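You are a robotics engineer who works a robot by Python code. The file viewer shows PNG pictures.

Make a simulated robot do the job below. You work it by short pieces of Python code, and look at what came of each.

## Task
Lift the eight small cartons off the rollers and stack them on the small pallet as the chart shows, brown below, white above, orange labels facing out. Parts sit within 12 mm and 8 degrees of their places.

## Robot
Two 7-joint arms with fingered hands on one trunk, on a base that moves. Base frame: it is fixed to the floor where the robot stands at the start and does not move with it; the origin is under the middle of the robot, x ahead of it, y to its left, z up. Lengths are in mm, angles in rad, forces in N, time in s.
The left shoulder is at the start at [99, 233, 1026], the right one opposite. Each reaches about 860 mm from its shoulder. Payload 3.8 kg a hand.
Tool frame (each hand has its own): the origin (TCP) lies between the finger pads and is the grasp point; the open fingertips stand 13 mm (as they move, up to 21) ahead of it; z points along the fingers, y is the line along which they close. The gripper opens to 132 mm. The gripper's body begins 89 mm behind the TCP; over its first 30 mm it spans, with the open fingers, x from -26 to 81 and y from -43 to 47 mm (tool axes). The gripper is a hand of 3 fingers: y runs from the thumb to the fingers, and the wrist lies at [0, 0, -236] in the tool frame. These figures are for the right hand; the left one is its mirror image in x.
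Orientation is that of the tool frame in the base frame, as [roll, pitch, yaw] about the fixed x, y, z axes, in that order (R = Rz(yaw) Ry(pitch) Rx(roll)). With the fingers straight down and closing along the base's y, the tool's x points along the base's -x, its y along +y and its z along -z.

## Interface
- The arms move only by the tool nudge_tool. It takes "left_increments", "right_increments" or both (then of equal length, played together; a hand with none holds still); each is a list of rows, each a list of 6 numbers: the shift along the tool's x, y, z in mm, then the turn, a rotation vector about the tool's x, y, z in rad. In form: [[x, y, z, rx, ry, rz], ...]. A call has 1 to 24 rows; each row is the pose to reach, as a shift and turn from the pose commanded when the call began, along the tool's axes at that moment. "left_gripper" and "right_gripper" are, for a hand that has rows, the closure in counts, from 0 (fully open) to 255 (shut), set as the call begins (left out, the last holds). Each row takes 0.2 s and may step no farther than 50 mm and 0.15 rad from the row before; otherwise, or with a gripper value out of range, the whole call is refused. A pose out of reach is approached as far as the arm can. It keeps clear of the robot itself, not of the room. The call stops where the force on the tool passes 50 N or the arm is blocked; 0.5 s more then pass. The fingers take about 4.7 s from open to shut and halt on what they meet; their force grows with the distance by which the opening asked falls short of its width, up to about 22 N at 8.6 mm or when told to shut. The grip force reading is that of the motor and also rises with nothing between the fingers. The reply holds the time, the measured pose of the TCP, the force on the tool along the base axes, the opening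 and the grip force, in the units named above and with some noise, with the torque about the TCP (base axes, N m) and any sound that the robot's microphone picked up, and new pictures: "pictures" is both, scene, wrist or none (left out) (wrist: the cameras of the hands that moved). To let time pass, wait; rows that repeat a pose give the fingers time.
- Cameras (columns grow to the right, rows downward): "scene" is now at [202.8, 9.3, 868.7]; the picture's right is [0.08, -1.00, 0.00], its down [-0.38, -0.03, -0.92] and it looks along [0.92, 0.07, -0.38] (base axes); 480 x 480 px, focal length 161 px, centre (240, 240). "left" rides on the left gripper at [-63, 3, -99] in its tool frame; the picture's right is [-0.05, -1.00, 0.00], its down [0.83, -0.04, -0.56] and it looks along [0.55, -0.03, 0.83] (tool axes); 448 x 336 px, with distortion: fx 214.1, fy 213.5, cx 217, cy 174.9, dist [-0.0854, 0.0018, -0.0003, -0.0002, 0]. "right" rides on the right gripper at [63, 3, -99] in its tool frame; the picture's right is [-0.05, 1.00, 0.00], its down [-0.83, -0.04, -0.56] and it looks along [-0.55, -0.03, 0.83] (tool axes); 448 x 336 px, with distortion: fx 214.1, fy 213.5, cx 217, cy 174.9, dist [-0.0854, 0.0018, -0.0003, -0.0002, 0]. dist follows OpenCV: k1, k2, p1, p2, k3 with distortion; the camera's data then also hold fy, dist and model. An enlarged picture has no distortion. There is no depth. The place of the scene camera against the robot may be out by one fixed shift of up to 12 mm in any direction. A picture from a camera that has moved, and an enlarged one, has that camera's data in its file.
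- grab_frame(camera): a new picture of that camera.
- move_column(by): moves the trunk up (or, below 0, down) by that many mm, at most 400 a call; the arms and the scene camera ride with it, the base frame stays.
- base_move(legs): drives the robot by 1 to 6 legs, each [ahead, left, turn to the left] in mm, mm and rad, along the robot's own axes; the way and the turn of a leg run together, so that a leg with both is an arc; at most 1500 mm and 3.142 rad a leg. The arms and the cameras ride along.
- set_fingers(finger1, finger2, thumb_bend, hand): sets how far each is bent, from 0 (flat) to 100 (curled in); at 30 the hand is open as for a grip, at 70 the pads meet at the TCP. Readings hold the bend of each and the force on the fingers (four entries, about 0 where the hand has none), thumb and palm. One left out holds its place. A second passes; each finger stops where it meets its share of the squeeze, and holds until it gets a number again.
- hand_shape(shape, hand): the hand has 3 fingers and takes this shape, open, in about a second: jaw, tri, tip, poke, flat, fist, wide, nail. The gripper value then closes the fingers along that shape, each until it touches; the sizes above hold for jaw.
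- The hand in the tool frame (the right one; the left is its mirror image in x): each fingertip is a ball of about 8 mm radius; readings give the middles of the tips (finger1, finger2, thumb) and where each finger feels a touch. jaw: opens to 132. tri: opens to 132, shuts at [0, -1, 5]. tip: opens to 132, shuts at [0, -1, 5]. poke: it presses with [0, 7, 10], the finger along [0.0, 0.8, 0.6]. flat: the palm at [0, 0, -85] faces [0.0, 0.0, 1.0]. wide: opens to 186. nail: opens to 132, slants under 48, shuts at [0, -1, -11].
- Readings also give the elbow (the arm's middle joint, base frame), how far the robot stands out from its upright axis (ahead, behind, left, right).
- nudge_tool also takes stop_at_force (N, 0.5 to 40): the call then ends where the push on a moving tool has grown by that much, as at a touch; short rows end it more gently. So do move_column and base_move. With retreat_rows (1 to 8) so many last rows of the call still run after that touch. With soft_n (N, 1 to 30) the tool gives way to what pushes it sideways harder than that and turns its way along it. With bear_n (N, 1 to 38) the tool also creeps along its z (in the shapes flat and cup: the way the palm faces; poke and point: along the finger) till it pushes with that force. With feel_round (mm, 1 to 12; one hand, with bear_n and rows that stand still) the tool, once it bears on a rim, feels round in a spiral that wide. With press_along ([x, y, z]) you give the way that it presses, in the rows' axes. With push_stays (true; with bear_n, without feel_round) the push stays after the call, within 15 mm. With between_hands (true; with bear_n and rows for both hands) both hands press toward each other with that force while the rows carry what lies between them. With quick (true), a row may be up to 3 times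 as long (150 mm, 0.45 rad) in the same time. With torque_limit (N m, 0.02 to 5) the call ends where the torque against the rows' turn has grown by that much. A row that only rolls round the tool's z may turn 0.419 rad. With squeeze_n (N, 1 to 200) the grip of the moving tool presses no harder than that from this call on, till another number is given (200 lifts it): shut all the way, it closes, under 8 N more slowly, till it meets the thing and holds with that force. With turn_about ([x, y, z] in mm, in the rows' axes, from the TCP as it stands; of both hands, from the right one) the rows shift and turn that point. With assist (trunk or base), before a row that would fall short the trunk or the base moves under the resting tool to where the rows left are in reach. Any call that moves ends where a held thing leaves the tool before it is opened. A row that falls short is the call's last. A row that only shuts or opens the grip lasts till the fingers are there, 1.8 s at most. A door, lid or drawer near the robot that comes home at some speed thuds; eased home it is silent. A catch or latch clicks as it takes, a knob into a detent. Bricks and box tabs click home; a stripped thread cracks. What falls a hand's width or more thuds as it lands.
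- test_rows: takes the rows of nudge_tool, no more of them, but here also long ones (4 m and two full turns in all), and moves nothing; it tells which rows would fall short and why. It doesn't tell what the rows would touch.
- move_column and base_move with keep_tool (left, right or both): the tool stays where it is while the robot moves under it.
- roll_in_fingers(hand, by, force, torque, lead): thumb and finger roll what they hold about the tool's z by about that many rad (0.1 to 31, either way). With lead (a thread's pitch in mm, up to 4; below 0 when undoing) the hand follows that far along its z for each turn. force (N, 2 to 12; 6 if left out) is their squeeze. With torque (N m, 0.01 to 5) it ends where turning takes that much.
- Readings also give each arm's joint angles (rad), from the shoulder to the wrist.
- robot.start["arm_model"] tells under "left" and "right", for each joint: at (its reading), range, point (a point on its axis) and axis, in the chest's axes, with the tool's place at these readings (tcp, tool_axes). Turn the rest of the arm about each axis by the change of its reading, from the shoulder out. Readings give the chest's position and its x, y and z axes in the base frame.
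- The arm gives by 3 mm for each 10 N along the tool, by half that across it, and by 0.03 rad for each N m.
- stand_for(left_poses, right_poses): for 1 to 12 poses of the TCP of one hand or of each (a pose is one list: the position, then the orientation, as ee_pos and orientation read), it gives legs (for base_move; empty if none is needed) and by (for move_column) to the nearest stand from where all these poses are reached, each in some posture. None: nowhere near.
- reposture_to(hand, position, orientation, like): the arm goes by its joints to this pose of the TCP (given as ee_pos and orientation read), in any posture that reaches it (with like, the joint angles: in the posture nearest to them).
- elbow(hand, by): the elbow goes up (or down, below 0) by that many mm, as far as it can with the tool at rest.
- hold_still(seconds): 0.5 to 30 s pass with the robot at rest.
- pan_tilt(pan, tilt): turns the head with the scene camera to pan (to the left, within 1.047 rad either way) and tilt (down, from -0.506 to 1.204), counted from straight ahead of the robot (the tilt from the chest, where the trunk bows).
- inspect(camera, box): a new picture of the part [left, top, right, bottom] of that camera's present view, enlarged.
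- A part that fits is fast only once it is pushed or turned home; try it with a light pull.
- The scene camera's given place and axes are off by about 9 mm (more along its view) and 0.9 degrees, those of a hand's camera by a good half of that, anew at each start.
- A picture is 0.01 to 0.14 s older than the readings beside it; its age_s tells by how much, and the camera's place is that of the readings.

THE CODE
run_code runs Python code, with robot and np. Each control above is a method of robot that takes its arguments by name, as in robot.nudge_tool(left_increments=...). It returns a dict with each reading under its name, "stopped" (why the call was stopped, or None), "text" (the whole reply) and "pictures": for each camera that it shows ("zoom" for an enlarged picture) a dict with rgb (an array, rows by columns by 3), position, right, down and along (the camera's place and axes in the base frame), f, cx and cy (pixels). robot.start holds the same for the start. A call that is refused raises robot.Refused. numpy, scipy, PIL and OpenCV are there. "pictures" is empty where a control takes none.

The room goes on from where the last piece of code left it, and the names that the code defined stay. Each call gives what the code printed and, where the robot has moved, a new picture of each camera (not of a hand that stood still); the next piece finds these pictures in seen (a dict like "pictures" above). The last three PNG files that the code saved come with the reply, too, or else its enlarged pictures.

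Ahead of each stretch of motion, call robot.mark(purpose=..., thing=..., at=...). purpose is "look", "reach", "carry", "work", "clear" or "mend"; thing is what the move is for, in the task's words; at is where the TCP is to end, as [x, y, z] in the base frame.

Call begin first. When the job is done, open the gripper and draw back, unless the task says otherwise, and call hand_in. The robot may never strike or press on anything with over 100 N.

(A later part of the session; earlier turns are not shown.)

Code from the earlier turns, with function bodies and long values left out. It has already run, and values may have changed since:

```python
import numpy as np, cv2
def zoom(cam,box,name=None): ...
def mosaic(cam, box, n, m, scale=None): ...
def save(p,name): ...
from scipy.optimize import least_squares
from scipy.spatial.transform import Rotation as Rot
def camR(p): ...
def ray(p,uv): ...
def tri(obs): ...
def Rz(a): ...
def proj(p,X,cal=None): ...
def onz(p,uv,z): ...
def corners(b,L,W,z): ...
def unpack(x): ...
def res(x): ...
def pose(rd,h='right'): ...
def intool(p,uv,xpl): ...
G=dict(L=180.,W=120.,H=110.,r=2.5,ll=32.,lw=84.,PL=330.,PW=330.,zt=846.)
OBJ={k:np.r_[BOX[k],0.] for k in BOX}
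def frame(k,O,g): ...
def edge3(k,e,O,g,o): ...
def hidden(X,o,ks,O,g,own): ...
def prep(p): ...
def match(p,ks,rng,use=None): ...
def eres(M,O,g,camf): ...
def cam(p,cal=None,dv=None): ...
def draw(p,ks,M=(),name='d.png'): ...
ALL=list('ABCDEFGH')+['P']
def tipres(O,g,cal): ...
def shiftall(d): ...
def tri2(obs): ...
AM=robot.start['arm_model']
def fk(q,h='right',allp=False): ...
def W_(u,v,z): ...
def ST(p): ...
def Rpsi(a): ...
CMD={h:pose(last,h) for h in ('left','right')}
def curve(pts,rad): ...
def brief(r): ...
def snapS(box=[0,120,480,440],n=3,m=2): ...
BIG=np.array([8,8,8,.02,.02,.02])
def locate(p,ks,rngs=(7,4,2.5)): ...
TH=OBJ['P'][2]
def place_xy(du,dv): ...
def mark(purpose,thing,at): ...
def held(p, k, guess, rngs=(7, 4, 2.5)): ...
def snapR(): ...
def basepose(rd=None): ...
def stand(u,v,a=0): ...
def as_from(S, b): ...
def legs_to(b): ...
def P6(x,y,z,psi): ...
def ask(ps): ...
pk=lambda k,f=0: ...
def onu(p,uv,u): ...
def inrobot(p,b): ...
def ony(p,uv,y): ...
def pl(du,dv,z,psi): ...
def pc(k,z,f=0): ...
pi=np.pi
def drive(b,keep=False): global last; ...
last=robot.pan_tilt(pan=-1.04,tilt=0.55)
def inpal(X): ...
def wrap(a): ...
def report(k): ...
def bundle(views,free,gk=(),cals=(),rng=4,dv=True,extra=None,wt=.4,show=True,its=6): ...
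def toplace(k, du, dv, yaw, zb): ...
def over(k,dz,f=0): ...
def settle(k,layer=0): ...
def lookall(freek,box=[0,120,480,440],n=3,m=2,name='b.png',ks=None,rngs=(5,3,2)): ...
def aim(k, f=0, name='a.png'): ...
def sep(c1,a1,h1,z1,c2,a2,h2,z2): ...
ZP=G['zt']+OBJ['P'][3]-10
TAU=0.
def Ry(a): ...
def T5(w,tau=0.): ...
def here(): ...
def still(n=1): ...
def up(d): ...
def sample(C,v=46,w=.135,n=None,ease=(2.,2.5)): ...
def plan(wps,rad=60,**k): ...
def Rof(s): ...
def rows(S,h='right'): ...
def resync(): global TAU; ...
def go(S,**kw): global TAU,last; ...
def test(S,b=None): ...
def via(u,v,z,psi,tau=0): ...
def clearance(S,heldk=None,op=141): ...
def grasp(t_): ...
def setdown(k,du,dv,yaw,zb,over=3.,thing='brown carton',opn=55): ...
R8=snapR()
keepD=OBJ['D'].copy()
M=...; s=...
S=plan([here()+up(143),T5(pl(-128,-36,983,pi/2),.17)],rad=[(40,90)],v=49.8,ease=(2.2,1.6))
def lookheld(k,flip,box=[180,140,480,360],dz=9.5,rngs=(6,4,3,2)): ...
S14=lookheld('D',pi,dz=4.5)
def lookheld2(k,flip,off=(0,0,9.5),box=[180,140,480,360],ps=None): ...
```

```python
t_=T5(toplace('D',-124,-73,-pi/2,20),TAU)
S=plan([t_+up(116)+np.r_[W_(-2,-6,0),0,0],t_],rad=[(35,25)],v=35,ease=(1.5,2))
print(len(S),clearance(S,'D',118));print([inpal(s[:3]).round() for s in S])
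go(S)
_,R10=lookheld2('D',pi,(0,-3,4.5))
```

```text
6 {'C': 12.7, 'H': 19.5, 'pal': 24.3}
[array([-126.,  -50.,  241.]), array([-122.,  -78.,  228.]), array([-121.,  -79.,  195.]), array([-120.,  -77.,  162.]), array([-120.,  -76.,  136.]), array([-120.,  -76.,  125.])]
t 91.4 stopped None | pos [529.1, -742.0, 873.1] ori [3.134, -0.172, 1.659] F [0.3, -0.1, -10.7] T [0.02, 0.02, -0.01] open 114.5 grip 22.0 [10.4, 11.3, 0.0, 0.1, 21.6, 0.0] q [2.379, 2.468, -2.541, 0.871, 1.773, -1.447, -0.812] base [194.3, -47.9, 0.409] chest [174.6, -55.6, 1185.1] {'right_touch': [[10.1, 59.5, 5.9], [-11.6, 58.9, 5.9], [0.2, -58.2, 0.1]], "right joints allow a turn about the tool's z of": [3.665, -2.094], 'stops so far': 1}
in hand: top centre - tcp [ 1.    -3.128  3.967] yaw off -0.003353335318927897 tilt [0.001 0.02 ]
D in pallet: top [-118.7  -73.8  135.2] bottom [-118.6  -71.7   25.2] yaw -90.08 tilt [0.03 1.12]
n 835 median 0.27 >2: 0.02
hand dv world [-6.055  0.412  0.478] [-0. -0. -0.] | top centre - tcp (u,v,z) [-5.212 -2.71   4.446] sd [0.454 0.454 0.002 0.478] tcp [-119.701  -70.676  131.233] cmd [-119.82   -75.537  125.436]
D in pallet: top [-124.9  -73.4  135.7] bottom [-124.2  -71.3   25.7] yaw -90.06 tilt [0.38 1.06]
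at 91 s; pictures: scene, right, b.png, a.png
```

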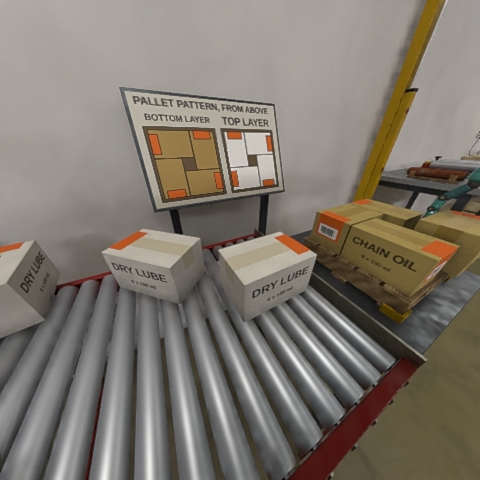

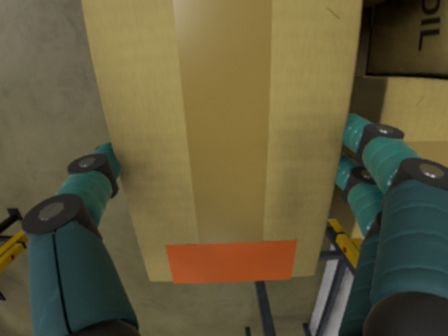

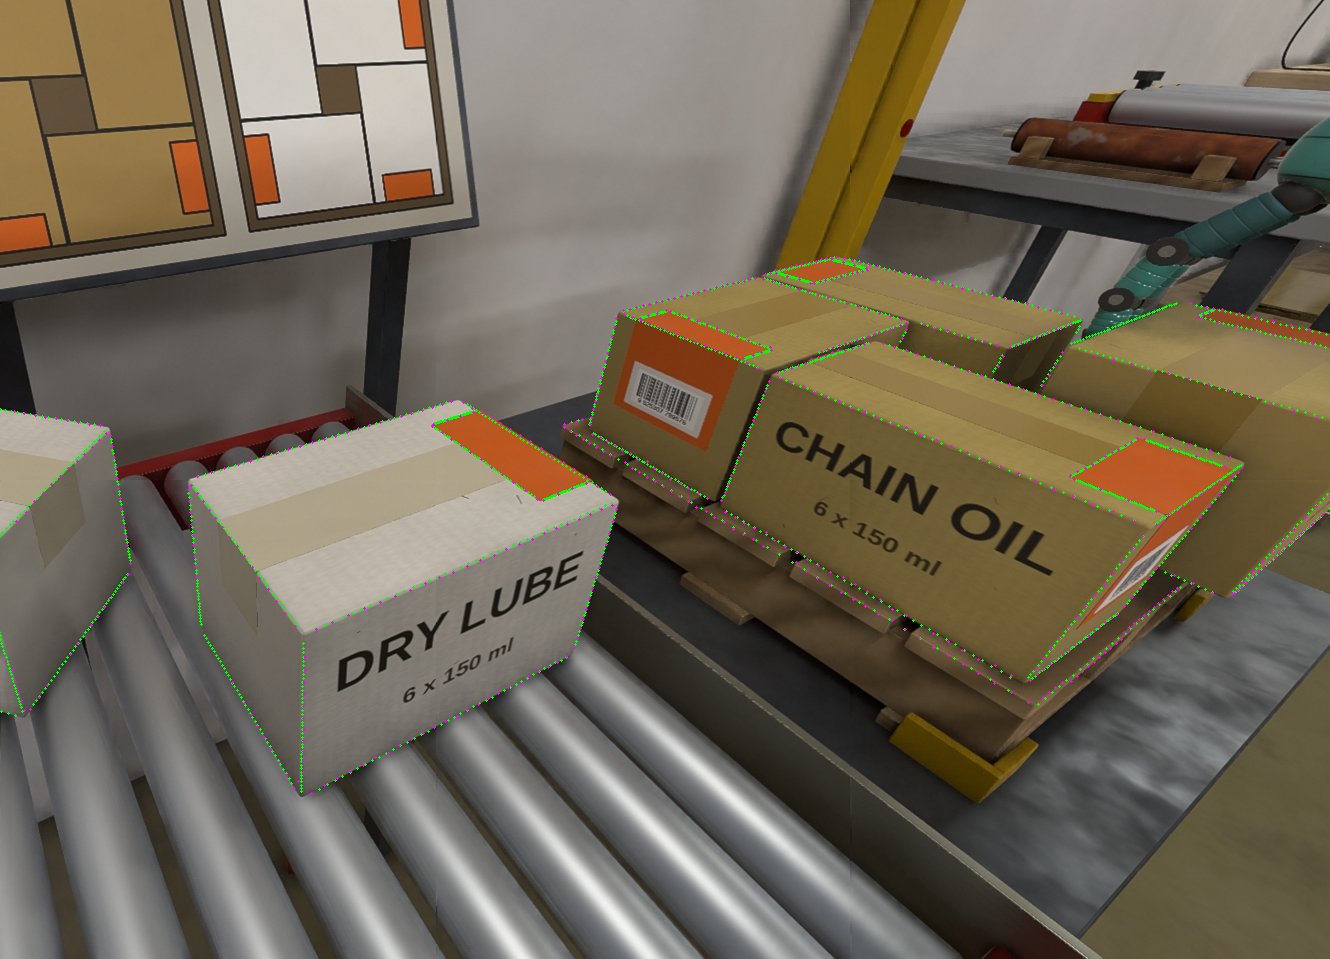

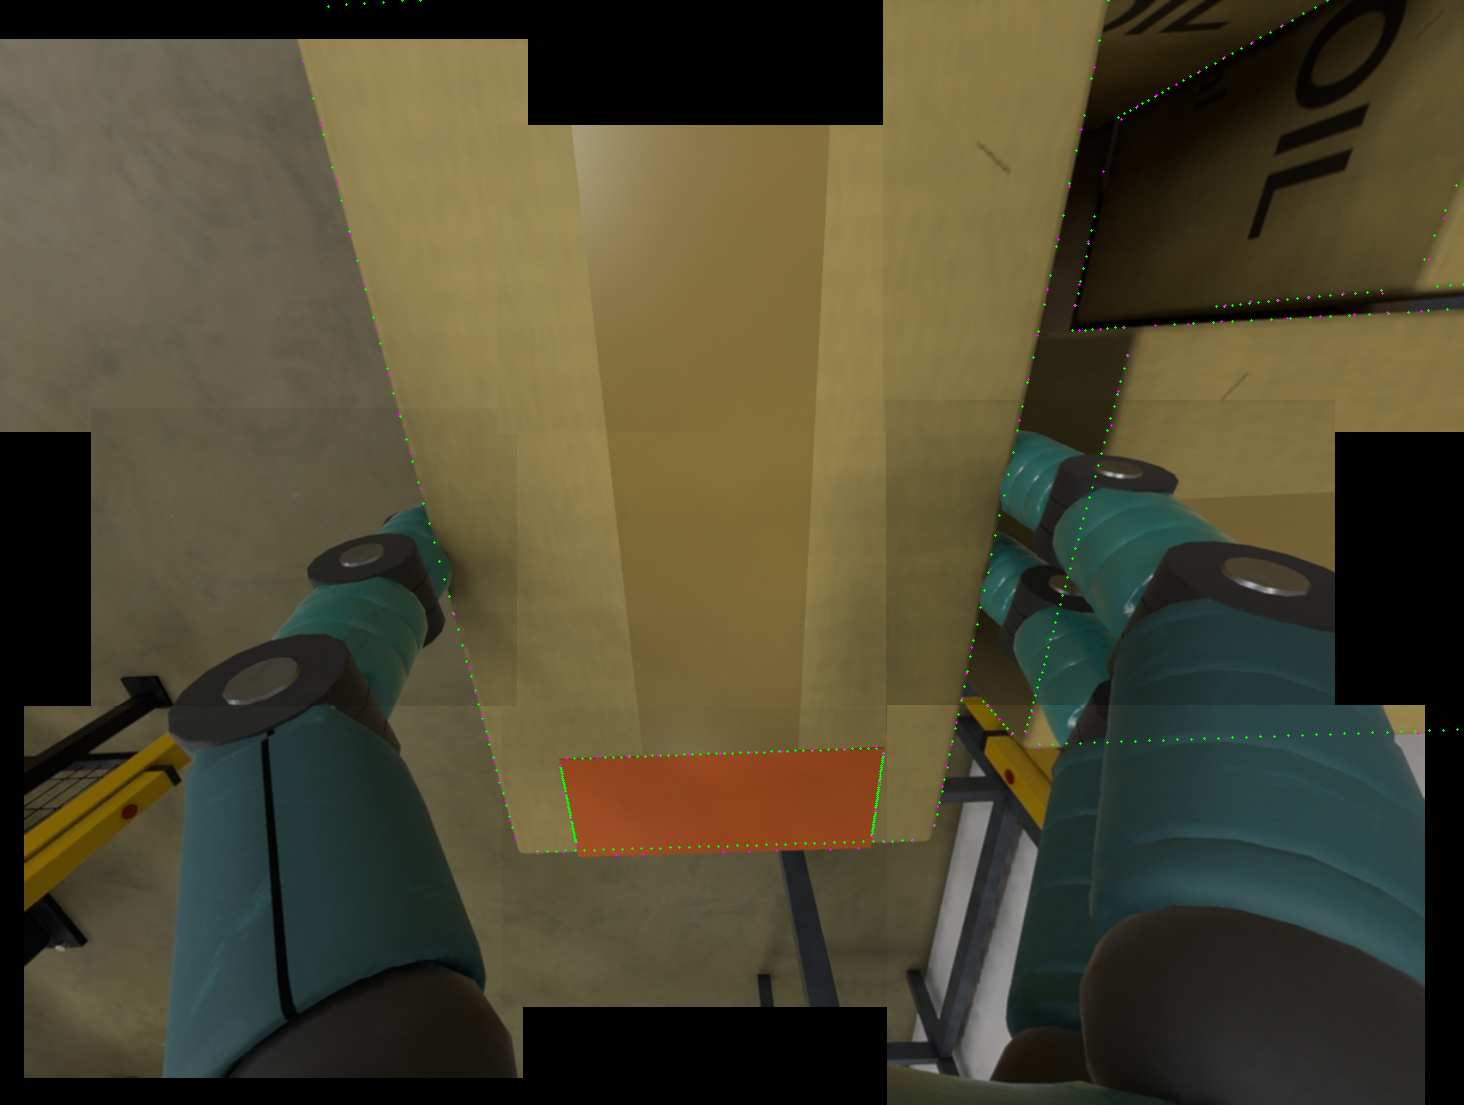

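```python
def setdown(k,du,dv,yaw,zb,over=3.,thing='brown carton',opn=55):
    c,R=frame(k,OBJ,G);zexp=last['right_ee_pos'][2]-(inpal(c)[2]-110-zb)
    t_=T5(toplace(k,du,dv,yaw,zb-over),TAU);p=here()
    S=p+np.outer([.08,.2,.36,.54,.72,.88,1.],t_-p);S[:,[0,1,3]]=(p+np.outer([.28,.58,.85,1,1,1,1],t_-p))[:,[0,1,3]]
    go(S,stop_at_force=14);print('z expected',zexp)
    if last['right_force'][2]>-6.5 and abs(last['right_ee_pos'][2]-zexp)<4:
        mark('clear',thing,CMD['right'][0]+[0,0,50])
        go(still(1),right_gripper=opn)
        OBJ[k][:3]=np.r_[place_xy(du,dv),TH+yaw];settle(k,round(zb/110));return True
    return False
def lookboth(freek,box=[180,140,480,360],rngs=(5,3,2)):
    q=snapR();p=snapS(box,3,2);p['vs']=BIG;q['vs']=np.array([5,5,5,.004,.004,.004]);cam(q);q['dv']=np.r_[q['R'].T@W_(-4,0,0),0,0,0]
    for rng in rngs: M,s=bundle([(p,ALL),(q,ALL)],{k:[0,1,2] for k in freek},rng=rng,show=rng==2)
    tp,tR=pose(last);o1,R1_=cam(q);o0,R0_=cam(q,None,np.zeros(6));tv=o1+R1_@R0_.T@(tp-o0)
    print('tcp seen',inpal(tv),'read',inpal(tp),'cmd',inpal(CMD['right'][0]))
    for k in freek: report(k)
    draw(p,ALL,M,'b.png');draw(q,ALL,M,'a.png');return tv
ok=setdown('D',-122.5,-60.5,-pi/2,0,over=2);print(ok)
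if ok: tv=lookboth(['D'])
```

```text
t 93.2 stopped None | pos [532.3, -731.5, 845.1] ori [3.135, -0.171, 1.659] F [2.3, -0.5, -3.8] T [-0.03, 0.13, 0.02] open 114.5 grip 22.1 [10.7, 11.4, 0.0, 0.1, 20.5, 0.1] q [2.442, 2.508, -2.585, 0.899, 1.723, -1.412, -0.782] base [194.3, -47.9, 0.409] chest [174.6, -55.1, 1185.1] {'right_touch': [[11.1, 59.6, 5.4], [-12.7, 59.1, 5.4], [0.6, -59.6, -1.1]], "right joints allow a turn about the tool's z of": [3.665, -2.094], 'stops so far': 1}
z expected 847.420937167174
t 95.6 stopped None | pos [530.4, -730.2, 846.7] ori [3.133, -0.171, 1.657] F [-1.9, -0.1, -0.7] T [-0.01, 0.04, 0.0] open 144.6 grip 0.0 [0.0, 0.0, 0.0, 0.1, 0.0, 0.0] q [2.44, 2.512, -2.58, 0.901, 1.719, -1.414, -0.782] base [194.3, -47.9, 0.409] chest [175.1, -54.6, 1184.0] {'left_mean force': [0.18, -0.09, 0.01], 'right_mean force': [-0.16, -0.57, -1.77], "right joints allow a turn about the tool's z of": [3.665, -2.094], 'stops so far': 1}
True
n 842 median 0.3 >2: 0.04
tcp seen [-122.339  -58.259  104.207] read [-117.388  -59.032  104.833] cmd [-118.13   -64.688   97.736]
D in pallet: top [-122.2  -61.4  110. ] bottom [-122.2  -61.4    0. ] yaw -90.04 tilt []
at 96 s; pictures: scene, right, left, b.png, a.png
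```

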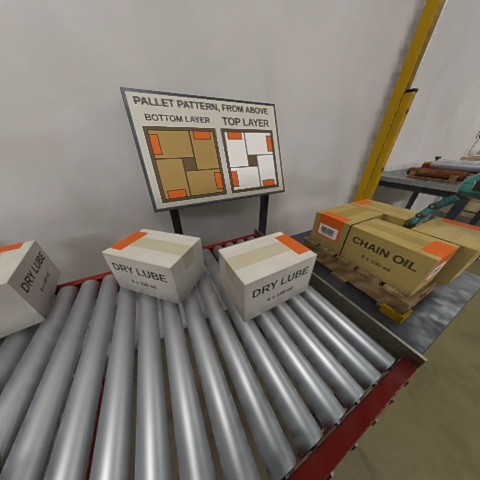

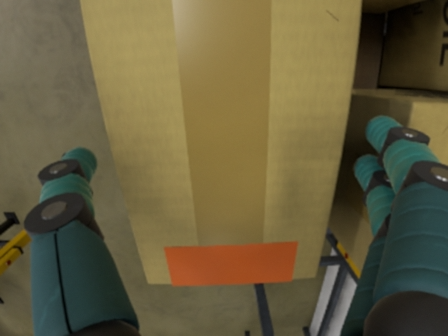

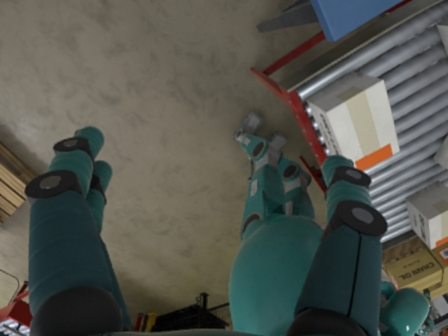

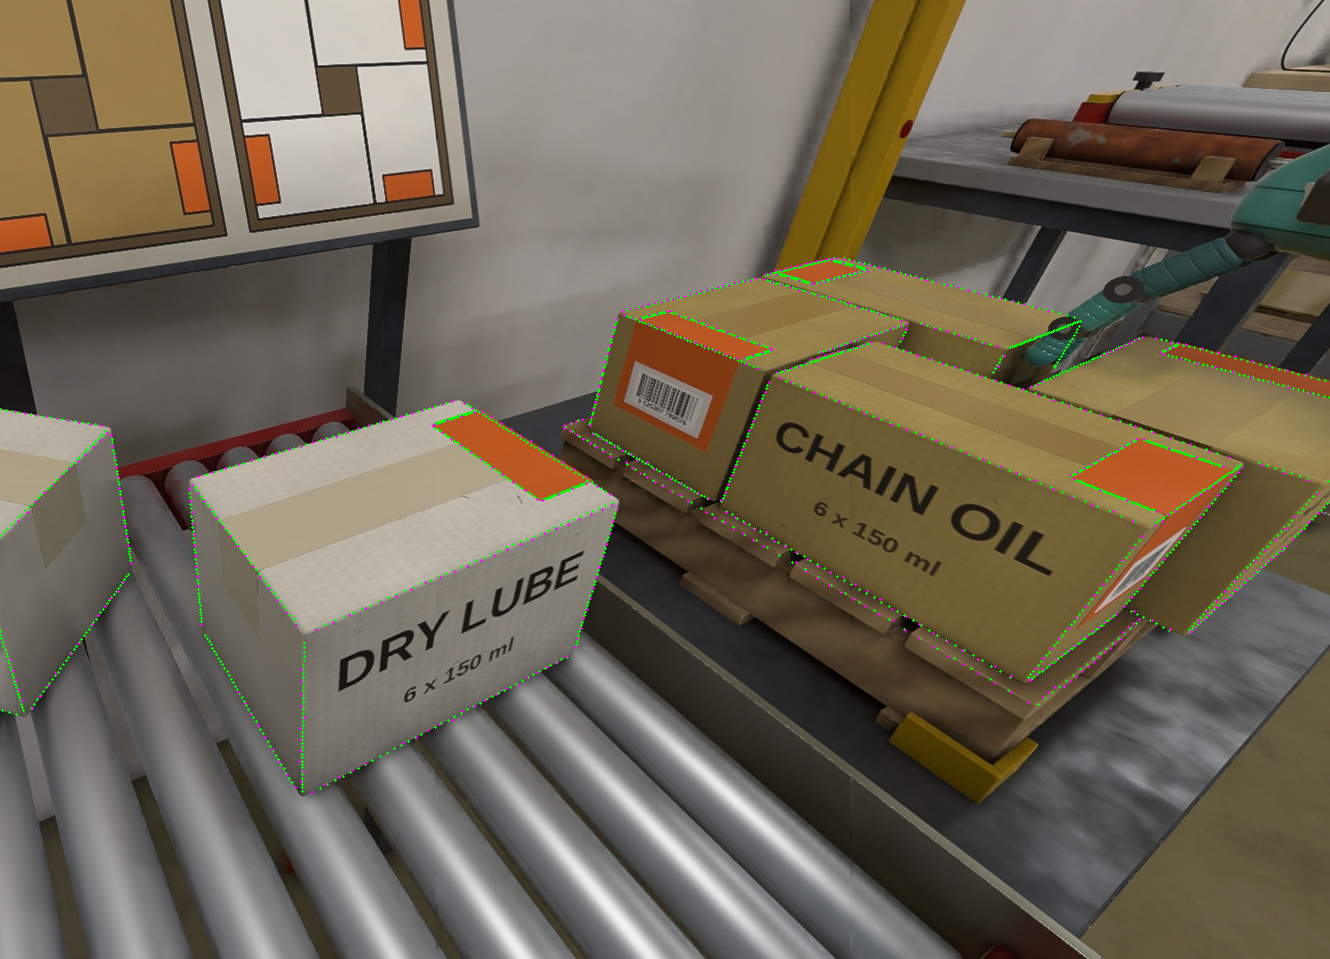

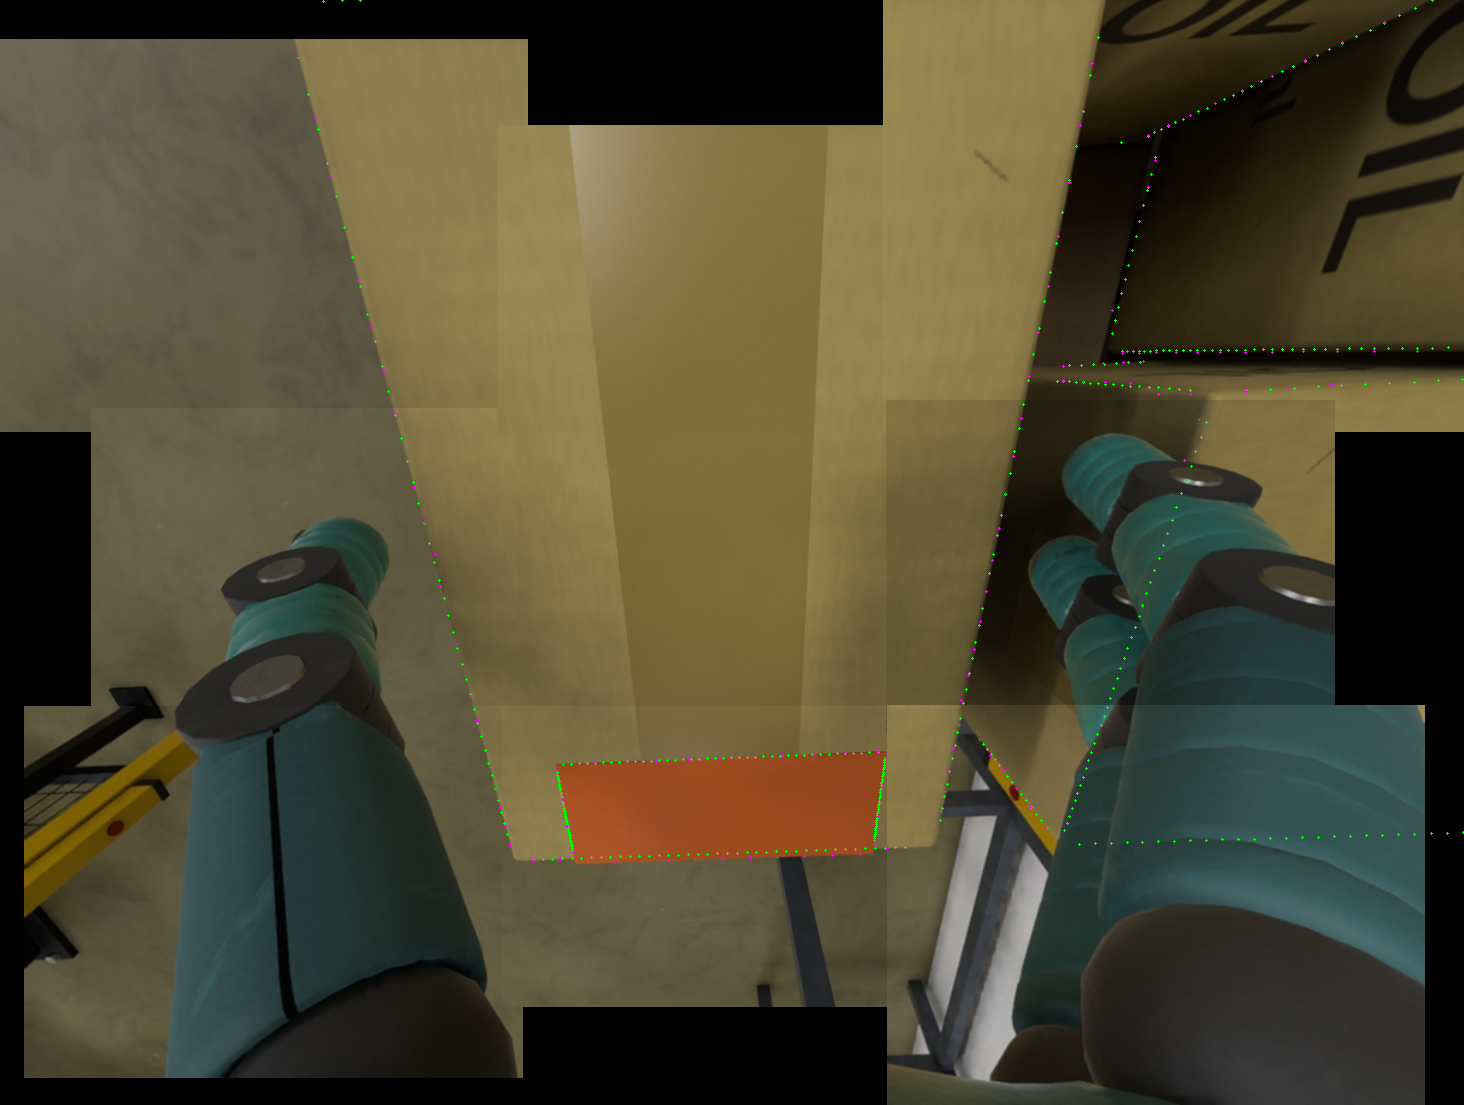

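```python
Z0=frame('P',OBJ,G)[0][2]
S=plan([here()+up(50),pl(-292,-65,Z0+146,pi/2),pl(-283,-65,Z0+38,pi/2)],rad=[(24,40),(22,40)],v=40)
print(len(S),clearance(S,None,145),test(S))
print(test(list(S[::2])+[S[-1],pl(-238,-65,Z0+38,pi/2),pl(-260,-65,Z0+50,pi/2),pl(-260,-55,Z0+160,pi/2),T5(over('E',50,pi),-.25),T5(over('E',-11,pi),-.25)]))
print(last['right_elbow'],ST(last['right_elbow']),last['right_fingertips'])
```

```text
10 {'B': 55.6, 'C': -2.7, 'D': 8.3, 'pal': 35.6} right hand would fall short: row 8, 9, 10 (row 8: joint 2, 3 at its end (1 is at the shoulder); short by 39.0 mm and 0.0 rad; another posture of the arm reaches the last pose; with assist the robot looks for a place from which the rows are in reach)
right hand would fall short: row 5, 6, 7, 8, 9 (row 5: joint 2, 3 at its end (1 is at the shoulder); short by 63.0 mm and 0.0 rad; another posture of the arm reaches the last pose; with assist the robot looks for a place from which the rows are in reach)
[325.6, -572.7, 1159.4] [ 275.023 -598.634 1159.4  ] [[12.3, 80.3, 1.2], [-13.2, 81.2, 1.9], [-0.2, -81.4, -0.1]]
at 96 s; pictures: scene
```

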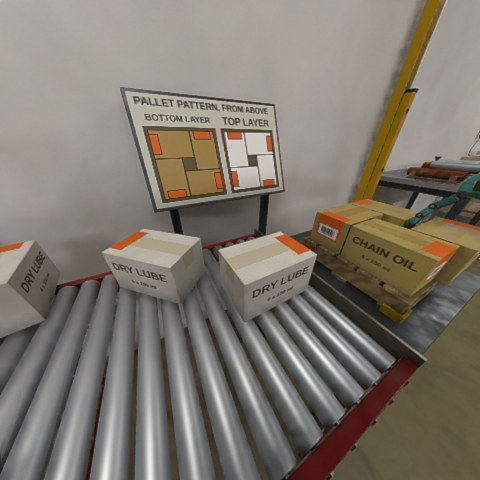

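```python
LIM=np.array(AM['right']['range'])
def ik(s,q0,fix=None):
    cp=np.array(last['chest position']);cR=np.array(last['chest axes']).T
    pt=cR.T@(s[:3]-cp);Rt=cR.T@Rof(s)
    def f(q):
        a,b=fk(q);r=np.r_[(a-pt)/200,Rot.from_matrix(Rt.T@b).as_rotvec(),(q-q0)*.002]
        return r if fix is None else np.r_[r,q[0]-fix]
    r=least_squares(f,np.clip(q0,LIM[:,0]+.01,LIM[:,1]-.01),bounds=(LIM[:,0],LIM[:,1]),max_nfev=40)
    e=cp+cR@fk(r.x,'right',True)[2][3]
    return r.x,np.linalg.norm(r.fun[:6]),ST(e)
q0=np.array(last['right_joint angles'])
for nm,s in [('now',here()),('push0',T5(pl(-283,-65,Z0+38,pi/2),0)),('push-.25',T5(pl(-283,-65,Z0+38,pi/2),-.25)),('push+.17',T5(pl(-283,-65,Z0+38,pi/2),.17))]:
    print(nm);q=q0
    for f_ in np.arange(2.9,-1,-.3):
        q,e,el=ik(s,q,f_)
        if e<.01: print('  ',q.round(2),el.round())
for tau in (-.25,0,.17,.3):
  for ps,uu in ((pi/2,-283),(pi/2,-245)):
    S=plan([here()+up(50),T5(pl(uu-9,-65,Z0+146,ps),tau),T5(pl(uu,-65,Z0+38,ps),tau)],rad=[(24,40),(22,40)],v=40)
    print(tau,ps,uu,test(S)[:130])
```

```text
now
push0
push-.25
   [ 0.5   1.93 -2.33  1.64  1.42  0.29  0.44] [ 368. -588. 1268.]
   [ 0.2   1.93 -2.03  1.66  1.44  0.29  0.44] [ 368. -588. 1268.]
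   [-0.1   1.93 -1.73  1.66  1.46  0.29  0.44] [ 368. -588. 1268.]
   [-0.4   1.93 -1.43  1.66  1.47  0.29  0.44] [ 367. -588. 1269.]
   [-0.7   1.93 -1.13  1.66  1.49  0.29  0.44] [ 367. -588. 1269.]
push+.17
   [-0.7   0.74  1.09  1.14  1.16 -1.66 -0.94] [ 146. -565. 1042.]
-0.25 1.5707963267948966 -283 right hand would fall short: row 8, 9, 10 (row 8: joint 3 at its end (1 is at the shoulder); short by 24.0 mm and 0.0 rad; another
-0.25 1.5707963267948966 -245 right hand would fall short: row 8, 9 (row 8: joint 3, 5 at its end (1 is at the shoulder); short by 16.0 mm and 0.0 rad; another 
0 1.5707963267948966 -283 right hand would fall short: row 8, 9, 10 (row 8: joint 2, 3 at its end (1 is at the shoulder); short by 39.0 mm and 0.0 rad; anot
0 1.5707963267948966 -245 right hand would fall short: row 7, 8, 9 (row 7: joint 2, 3 at its end (1 is at the shoulder); short by 22.0 mm and 0.0 rad; anoth
0.17 1.5707963267948966 -283 right hand would fall short: row 7, 8, 9, 10 (row 7: joint 2, 3 at its end (1 is at the shoulder); short by 19.0 mm and 0.0 rad; a
0.17 1.5707963267948966 -245 right hand would fall short: row 7, 8, 9 (row 7: joint 2, 3 at its end (1 is at the shoulder); short by 40.0 mm and 0.0 rad; anoth
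0.3 1.5707963267948966 -283 right hand would fall short: row 7, 8, 9, 10 (row 7: joint 2, 3 at its end (1 is at the shoulder); short by 32.0 mm and 0.017 rad;
0.3 1.5707963267948966 -245 right hand would fall short: row 6, 7, 8, 9 (row 6: joint 2, 3 at its end (1 is at the shoulder); short by 14.0 mm and 0.0 rad; an
at 96 s; pictures: scene
```

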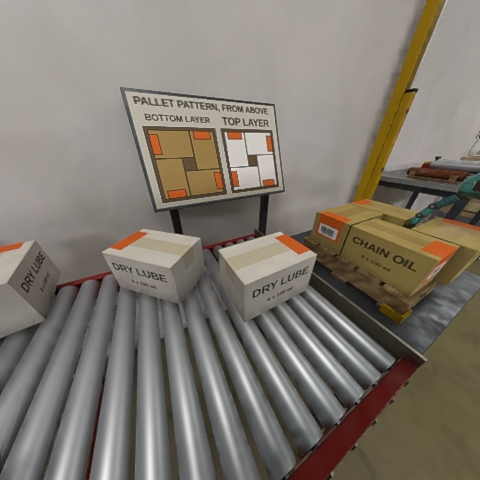

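```python
def ikE(s,q0,sw):
    cp=np.array(last['chest position']);cR=np.array(last['chest axes']).T
    pt=cR.T@(s[:3]-cp);Rt=cR.T@Rof(s);zc=cR.T@[0,0,1]
    def swv(P):
        ax=P[5]-P[1];ax/=np.linalg.norm(ax);u=zc-ax*(zc@ax);u/=np.linalg.norm(u);w=np.cross(ax,u);e=P[3]-P[1]
        return np.arctan2(e@w,e@u)
    if sw is None: return swv(fk(q0,'right',True)[2])
    def f(q):
        a,b,P=fk(q,'right',True);return np.r_[(a-pt)/200,Rot.from_matrix(Rt.T@b).as_rotvec(),wrap(swv(P)-sw),(q-q0)*.002]
    r=least_squares(f,q0,method='lm',max_nfev=400)
    return r.x,np.linalg.norm(r.fun[:7]),ST(cp+cR@fk(r.x,'right',True)[2][3])
sw0=ikE(here(),q0,None);print('swivel now',sw0)
for nm,s in [('now',here()+up(45)),('push0',T5(pl(-283,-65,Z0+38,pi/2),0)),('push-.25',T5(pl(-283,-65,Z0+38,pi/2),-.25)),('end-.25',T5(pl(-238,-65,Z0+38,pi/2),-.25)),('push-.5',T5(pl(-283,-65,Z0+38,pi/2),-.5))]:
    print(nm);q=q0
    for sw in np.arange(1.6,-1,-.3):
        q,e,el=ikE(s,q,sw);print('  %.1f'%sw,q.round(2),el.round(),round(e,3),'OK' if np.all((q>LIM[:,0])&(q<LIM[:,1])) else '')
```

```text
swivel now 1.4310542181628247
now
  1.6 [ 2.42  2.54 -2.38  0.94  1.59 -1.55 -0.76] [ 269. -597. 1160.] 0.0 OK
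  1.3 [ 2.26  2.44 -2.52  0.95  1.86 -1.42 -0.78] [ 274. -601. 1193.] 0.0 OK
  1.0 [ 2.1   2.33 -2.65  0.96  2.14 -1.29 -0.84] [ 289. -602. 1223.] 0.0 
  0.7 [ 1.93  2.21 -2.76  0.97  2.43 -1.18 -0.93] [ 311. -598. 1249.] 0.0 
  0.4 [ 1.7   2.09 -2.8   0.99  2.75 -1.11 -1.07] [ 340. -592. 1267.] 0.0 
  0.1 [ 0.9   1.98 -2.27  1.04  3.09 -1.07 -1.22] [ 370. -584. 1277.] 0.0 
  -0.2 [ 1.86  1.82 -3.5   0.97  3.43 -1.09 -1.39] [ 407. -571. 1274.] 0.0 
  -0.5 [ 1.59  1.69 -3.51  0.99  3.75 -1.15 -1.54] [ 439. -558. 1262.] 0.0 
  -0.8 [ 1.42  1.56 -3.6   1.01  4.06 -1.26 -1.66] [ 467. -546. 1240.] 0.0 
push0
  1.6 [ 2.23  3.   -2.29  1.25  1.32 -1.3  -0.85] [ 135. -546. 1104.] 0.0 
  1.3 [ 2.09  2.88 -2.46  1.25  1.55 -1.12 -0.83] [ 141. -562. 1147.] 0.0 
  1.0 [ 1.96  2.74 -2.64  1.26  1.8  -0.94 -0.85] [ 160. -577. 1186.] 0.0 
  0.7 [ 1.85  2.58 -2.81  1.27  2.09 -0.77 -0.94] [ 191. -589. 1219.] 0.0 
  0.4 [ 1.78  2.42 -2.99  1.27  2.47 -0.63 -1.12] [ 232. -596. 1243.] 0.0 
  0.1 [ 1.76  2.25 -3.22  1.28  2.96 -0.55 -1.42] [ 279. -599. 1254.] 0.0 
  -0.2 [ 1.99  2.09 -3.69  1.26  3.49 -0.57 -1.77] [ 326. -596. 1252.] 0.0 
  -0.5 [ 3.14  2.03 -5.06  1.24  3.95 -0.66 -1.99] [ 362. -589. 1239.] 0.0 
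  -0.8 [ 3.85  2.15 -6.    1.27  4.32 -0.8  -2.14] [ 396. -577. 1215.] 0.0 
push-.25
  1.6 [ 2.16  3.13 -2.3   1.54  1.02 -1.15 -0.61] [  98. -519. 1098.] 0.0 
  1.3 [ 2.01  2.98 -2.46  1.55  1.18 -0.96 -0.5 ] [ 105. -542. 1149.] 0.0 
  1.0 [ 1.86  2.82 -2.6   1.56  1.33 -0.76 -0.41] [ 129. -563. 1197.] 0.0 
  0.7 [ 1.73  2.64 -2.74  1.56  1.49 -0.54 -0.36] [ 168. -579. 1237.] 0.0 
  0.4 [ 1.61  2.45 -2.86  1.57  1.71 -0.32 -0.37] [ 218. -590. 1265.] 0.0 
  0.1 [ 1.5   2.25 -2.99  1.58  2.35 -0.12 -0.81] [ 276. -594. 1279.] 0.0 
  -0.2 [ 1.42  2.05 -3.12  1.59  1.09  0.17  0.64] [ 335. -591. 1276.] 0.0 
  -0.5 [ 1.22  1.84 -3.14  1.6   1.51  0.39  0.42] [ 391. -582. 1257.] 0.0 
  -0.8 [ 1.14  1.63 -3.28  1.61  1.7   0.61  0.43] [ 439. -566. 1224.] 0.0 
end-.25
  1.6 [ 2.22  3.03 -2.35  1.52  1.02 -1.16 -0.52] [ 125. -538. 1098.] 0.0 
  1.3 [ 2.06  2.89 -2.5   1.53  1.18 -0.98 -0.41] [ 135. -560. 1149.] 0.0 
  1.0 [ 1.92  2.72 -2.63  1.54  1.33 -0.78 -0.32] [ 161. -578. 1197.] 0.0 
  0.7 [ 1.78  2.54 -2.76  1.54  1.5  -0.57 -0.27] [ 201. -590. 1236.] 0.0 
  0.4 [ 1.65  2.35 -2.86  1.55  1.72 -0.35 -0.29] [ 251. -596. 1264.] 0.0 
  0.1 [ 1.49  2.16 -2.94  1.56  2.29 -0.15 -0.65] [ 308. -594. 1277.] 0.0 
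  -0.2 [ 0.81  1.96 -2.48  1.61  4.07 -0.16 -2.23] [ 365. -586. 1275.] 0.0 
  -0.5 [ 1.44  1.75 -3.34  1.57  4.58 -0.36 -2.55] [ 420. -570. 1256.] 0.0 
  -0.8 [ 1.28  1.55 -3.4   1.58  4.8  -0.59 -2.57] [ 465. -550. 1223.] 0.0 
push-.5
  1.6 [ 2.15  3.24 -2.36  1.73  0.65 -1.05 -0.36] [  76. -493. 1085.] 0.0 
  1.3 [ 2.    3.07 -2.52  1.74  0.71 -0.91 -0.15] [  85. -524. 1139.] 0.0 
  1.0 [ 1.86  2.88 -2.66  1.75  0.73 -0.75  0.09] [ 112. -552. 1190.] 0.0 
  0.7 [ 1.74  2.68 -2.78  1.75  0.69 -0.6   0.38] [ 155. -574. 1233.] 0.0 
  0.4 [ 1.63  2.47 -2.9   1.76  0.54 -0.46  0.77] [ 211. -589. 1262.] 0.0 
  0.1 [ 1.53  2.25 -3.01  1.77  0.2  -0.37  1.33] [ 275. -595. 1277.] 0.0 
  -0.2 [ 1.46  2.03 -3.14  1.77 -0.25 -0.37  2.01] [ 341. -591. 1274.] 0.0 
  -0.5 [ 1.28  1.8  -3.16  1.79 -0.57 -0.47  2.55] [ 403. -578. 1254.] 0.0 
  -0.8 [ 1.2   1.58 -3.29  1.79 -0.71 -0.62  2.92] [ 455. -557. 1218.] 0.0
at 96 s; pictures: none, as the robot has not moved
```

```python
sP=[pl(-292,-65,Z0+146,pi/2),pl(-283,-65,Z0+38,pi/2),pl(-238,-65,Z0+38,pi/2),pl(-260,-55,Z0+160,pi/2)]
sE=[T5(pc('E',z,pi),-.3) for z in (900,840,990)]+[T5(pl(94,-64,z,pi/2),-.3) for z in (990,945,1000)]
sA=[via(580,-270,950,pi/2)]+[T5(pc('A',z,pi),.17) for z in (900,840,990)]+[via(580,-70,990,1.2,.17)]+[T5(pl(-80,-94,z,0),.17) for z in (990,945,1000)]
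sG=[T5(pc('G',z),.17) for z in (900,840,990)]+[T5(pl(-94,74,z,pi/2),.17) for z in (990,945)]
for s_ in [(180,-96,.15),(180,-96,.08)]:
    print(s_,test(sP+sE,stand(*s_)));print(s_,test(sA,stand(*s_)));print(s_,test(sG,stand(*s_)))
```

```text
(180, -96, 0.15) every row is in reach
(180, -96, 0.15) every row is in reach
(180, -96, 0.15) every row is in reach
(180, -96, 0.08) every row is in reach
(180, -96, 0.08) every row is in reach
(180, -96, 0.08) every row is in reach
at 96 s; pictures: scene
```

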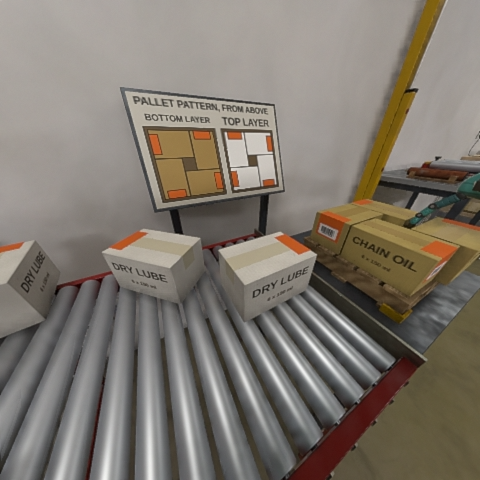

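```python
go(plan([here()+up(44)+np.r_[W_(-4,0,0),0,0]],v=25,ease=(1.5,1.5)))
print(inpal(pose(last)[0]))
if not last['stopped'] and inpal(pose(last)[0])[2]>136:
    mark('reach','brown carton',pl(-283,-62,Z0+42,pi/2))
    drive(stand(179,-95,.1))
    S=plan([T5(pl(-292,-66,Z0+140,pi/2),0),T5(pl(-286,-64,Z0+40,pi/2),0)],rad=[(30,50)],v=40)
    print(inpal(CMD['right'][0]),len(S),clearance(S,None,145),test(S))
```

```text
t 97.2 stopped None | pos [527.0, -730.3, 887.3] ori [3.133, -0.171, 1.657] F [0.1, -0.2, -0.6] T [0.01, 0.02, -0.02] open 144.9 grip 0.0 [0.0, 0.1, 0.0, 0.1, 0.0, 0.0] q [2.292, 2.499, -2.428, 0.997, 1.745, -1.47, -0.74] base [194.3, -47.9, 0.409] chest [175.1, -54.6, 1184.0] {"right joints allow a turn about the tool's z of": [3.665, -2.269], 'stops so far': 1}
[-120.784  -58.838  145.433]
legs [[-16.65450548193335, -27.716383567531352, -0.2226961004281911]] aim [186.522 -79.217   0.186] now [178.554 -92.937] 0.09969610042819112 cmd [ 357.315 -821.894  883.603] 1.4349371462356006
t 98.8 stopped None | pos [357.7, -817.7, 886.7] ori [3.134, -0.173, 1.434] F [0.1, -0.4, 0.0] T [-0.02, 0.0, 0.02] open 144.9 grip 0.0 [0.0, 0.0, 0.0, 0.0, 0.0, 0.1] q [2.29, 2.501, -2.426, 0.998, 1.745, -1.47, -0.742] base [185.9, -77.2, 0.186] chest [165.6, -81.6, 1185.1] {'stops so far': 1}
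[-297.733 -135.465  141.736] 7 {'D': 11.3, 'pal': 39.2} every row is in reach
at 99 s; pictures: scene, right, left
```

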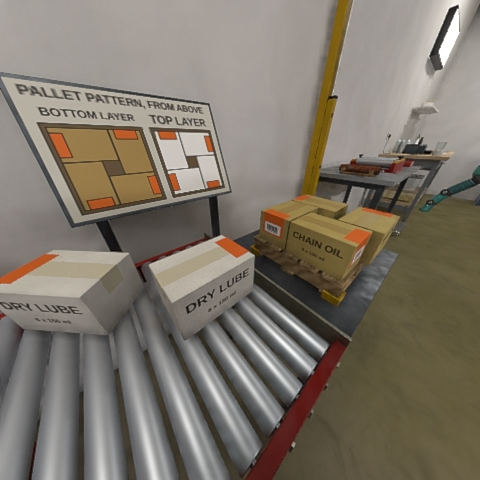

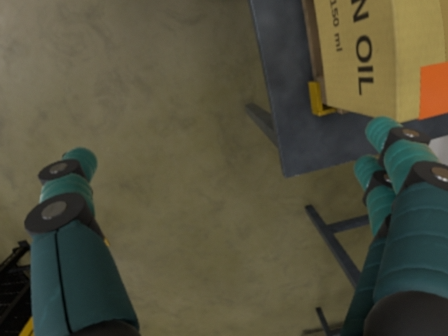

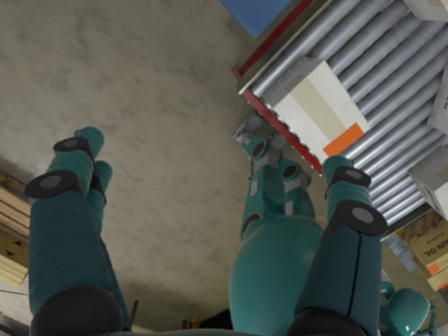

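```python
S=plan([T5(pl(-286,-63,Z0+40,pi/2),0)],v=35)
cl=clearance(S,None,145);print(cl,test(S))
if min(cl.values())>8:
    go(S);tv=lookboth(['D'],box=[140,150,440,350]);print(last['right_fingertips'])
```

```text
{'D': 11.3, 'pal': 39.2} right hand would fall short: row 4, 5, 6 (row 4: joint 2, 3 at its end (1 is at the shoulder); short by 11.0 mm and 0.017 rad; another posture of the arm reaches the last pose; with assist the robot looks for a place from which the rows are in reach)
t 100.0 stopped None | pos [366.5, -767.0, 818.4] ori [3.128, -0.055, 1.589] F [-0.3, 1.1, -0.3] T [-0.02, 0.03, -0.01] open 144.9 grip 0.0 [0.0, 0.0, 0.1, 0.0, 0.0, 0.0] q [2.147, 2.557, -2.562, 1.393, 1.67, -1.136, -0.607] base [185.9, -77.3, 0.186] chest [166.1, -81.4, 1184.8] {'right hand out of reach, approached as far as the arm can': 'row 4 (row 4: joint 2, 3 at its end (1 is at the shoulder); short by 11.0 mm and 0.017 rad)', "right joints allow a turn about the tool's z of": [3.491, -2.269], 'stops so far': 1}
n 767 median 0.23 >2: 0.01
tcp seen [-288.414  -82.445   74.415] read [-283.85   -81.567   76.533] cmd [-286.  -63.   40.]
D in pallet: top [-122.4  -62.1  110. ] bottom [-122.4  -62.1    0. ] yaw -90.06 tilt []
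[[12.3, 80.3, 1.2], [-13.2, 81.2, 1.9], [-0.2, -81.4, -0.1]]
at 100 s; pictures: scene, right, b.png, a.png
```

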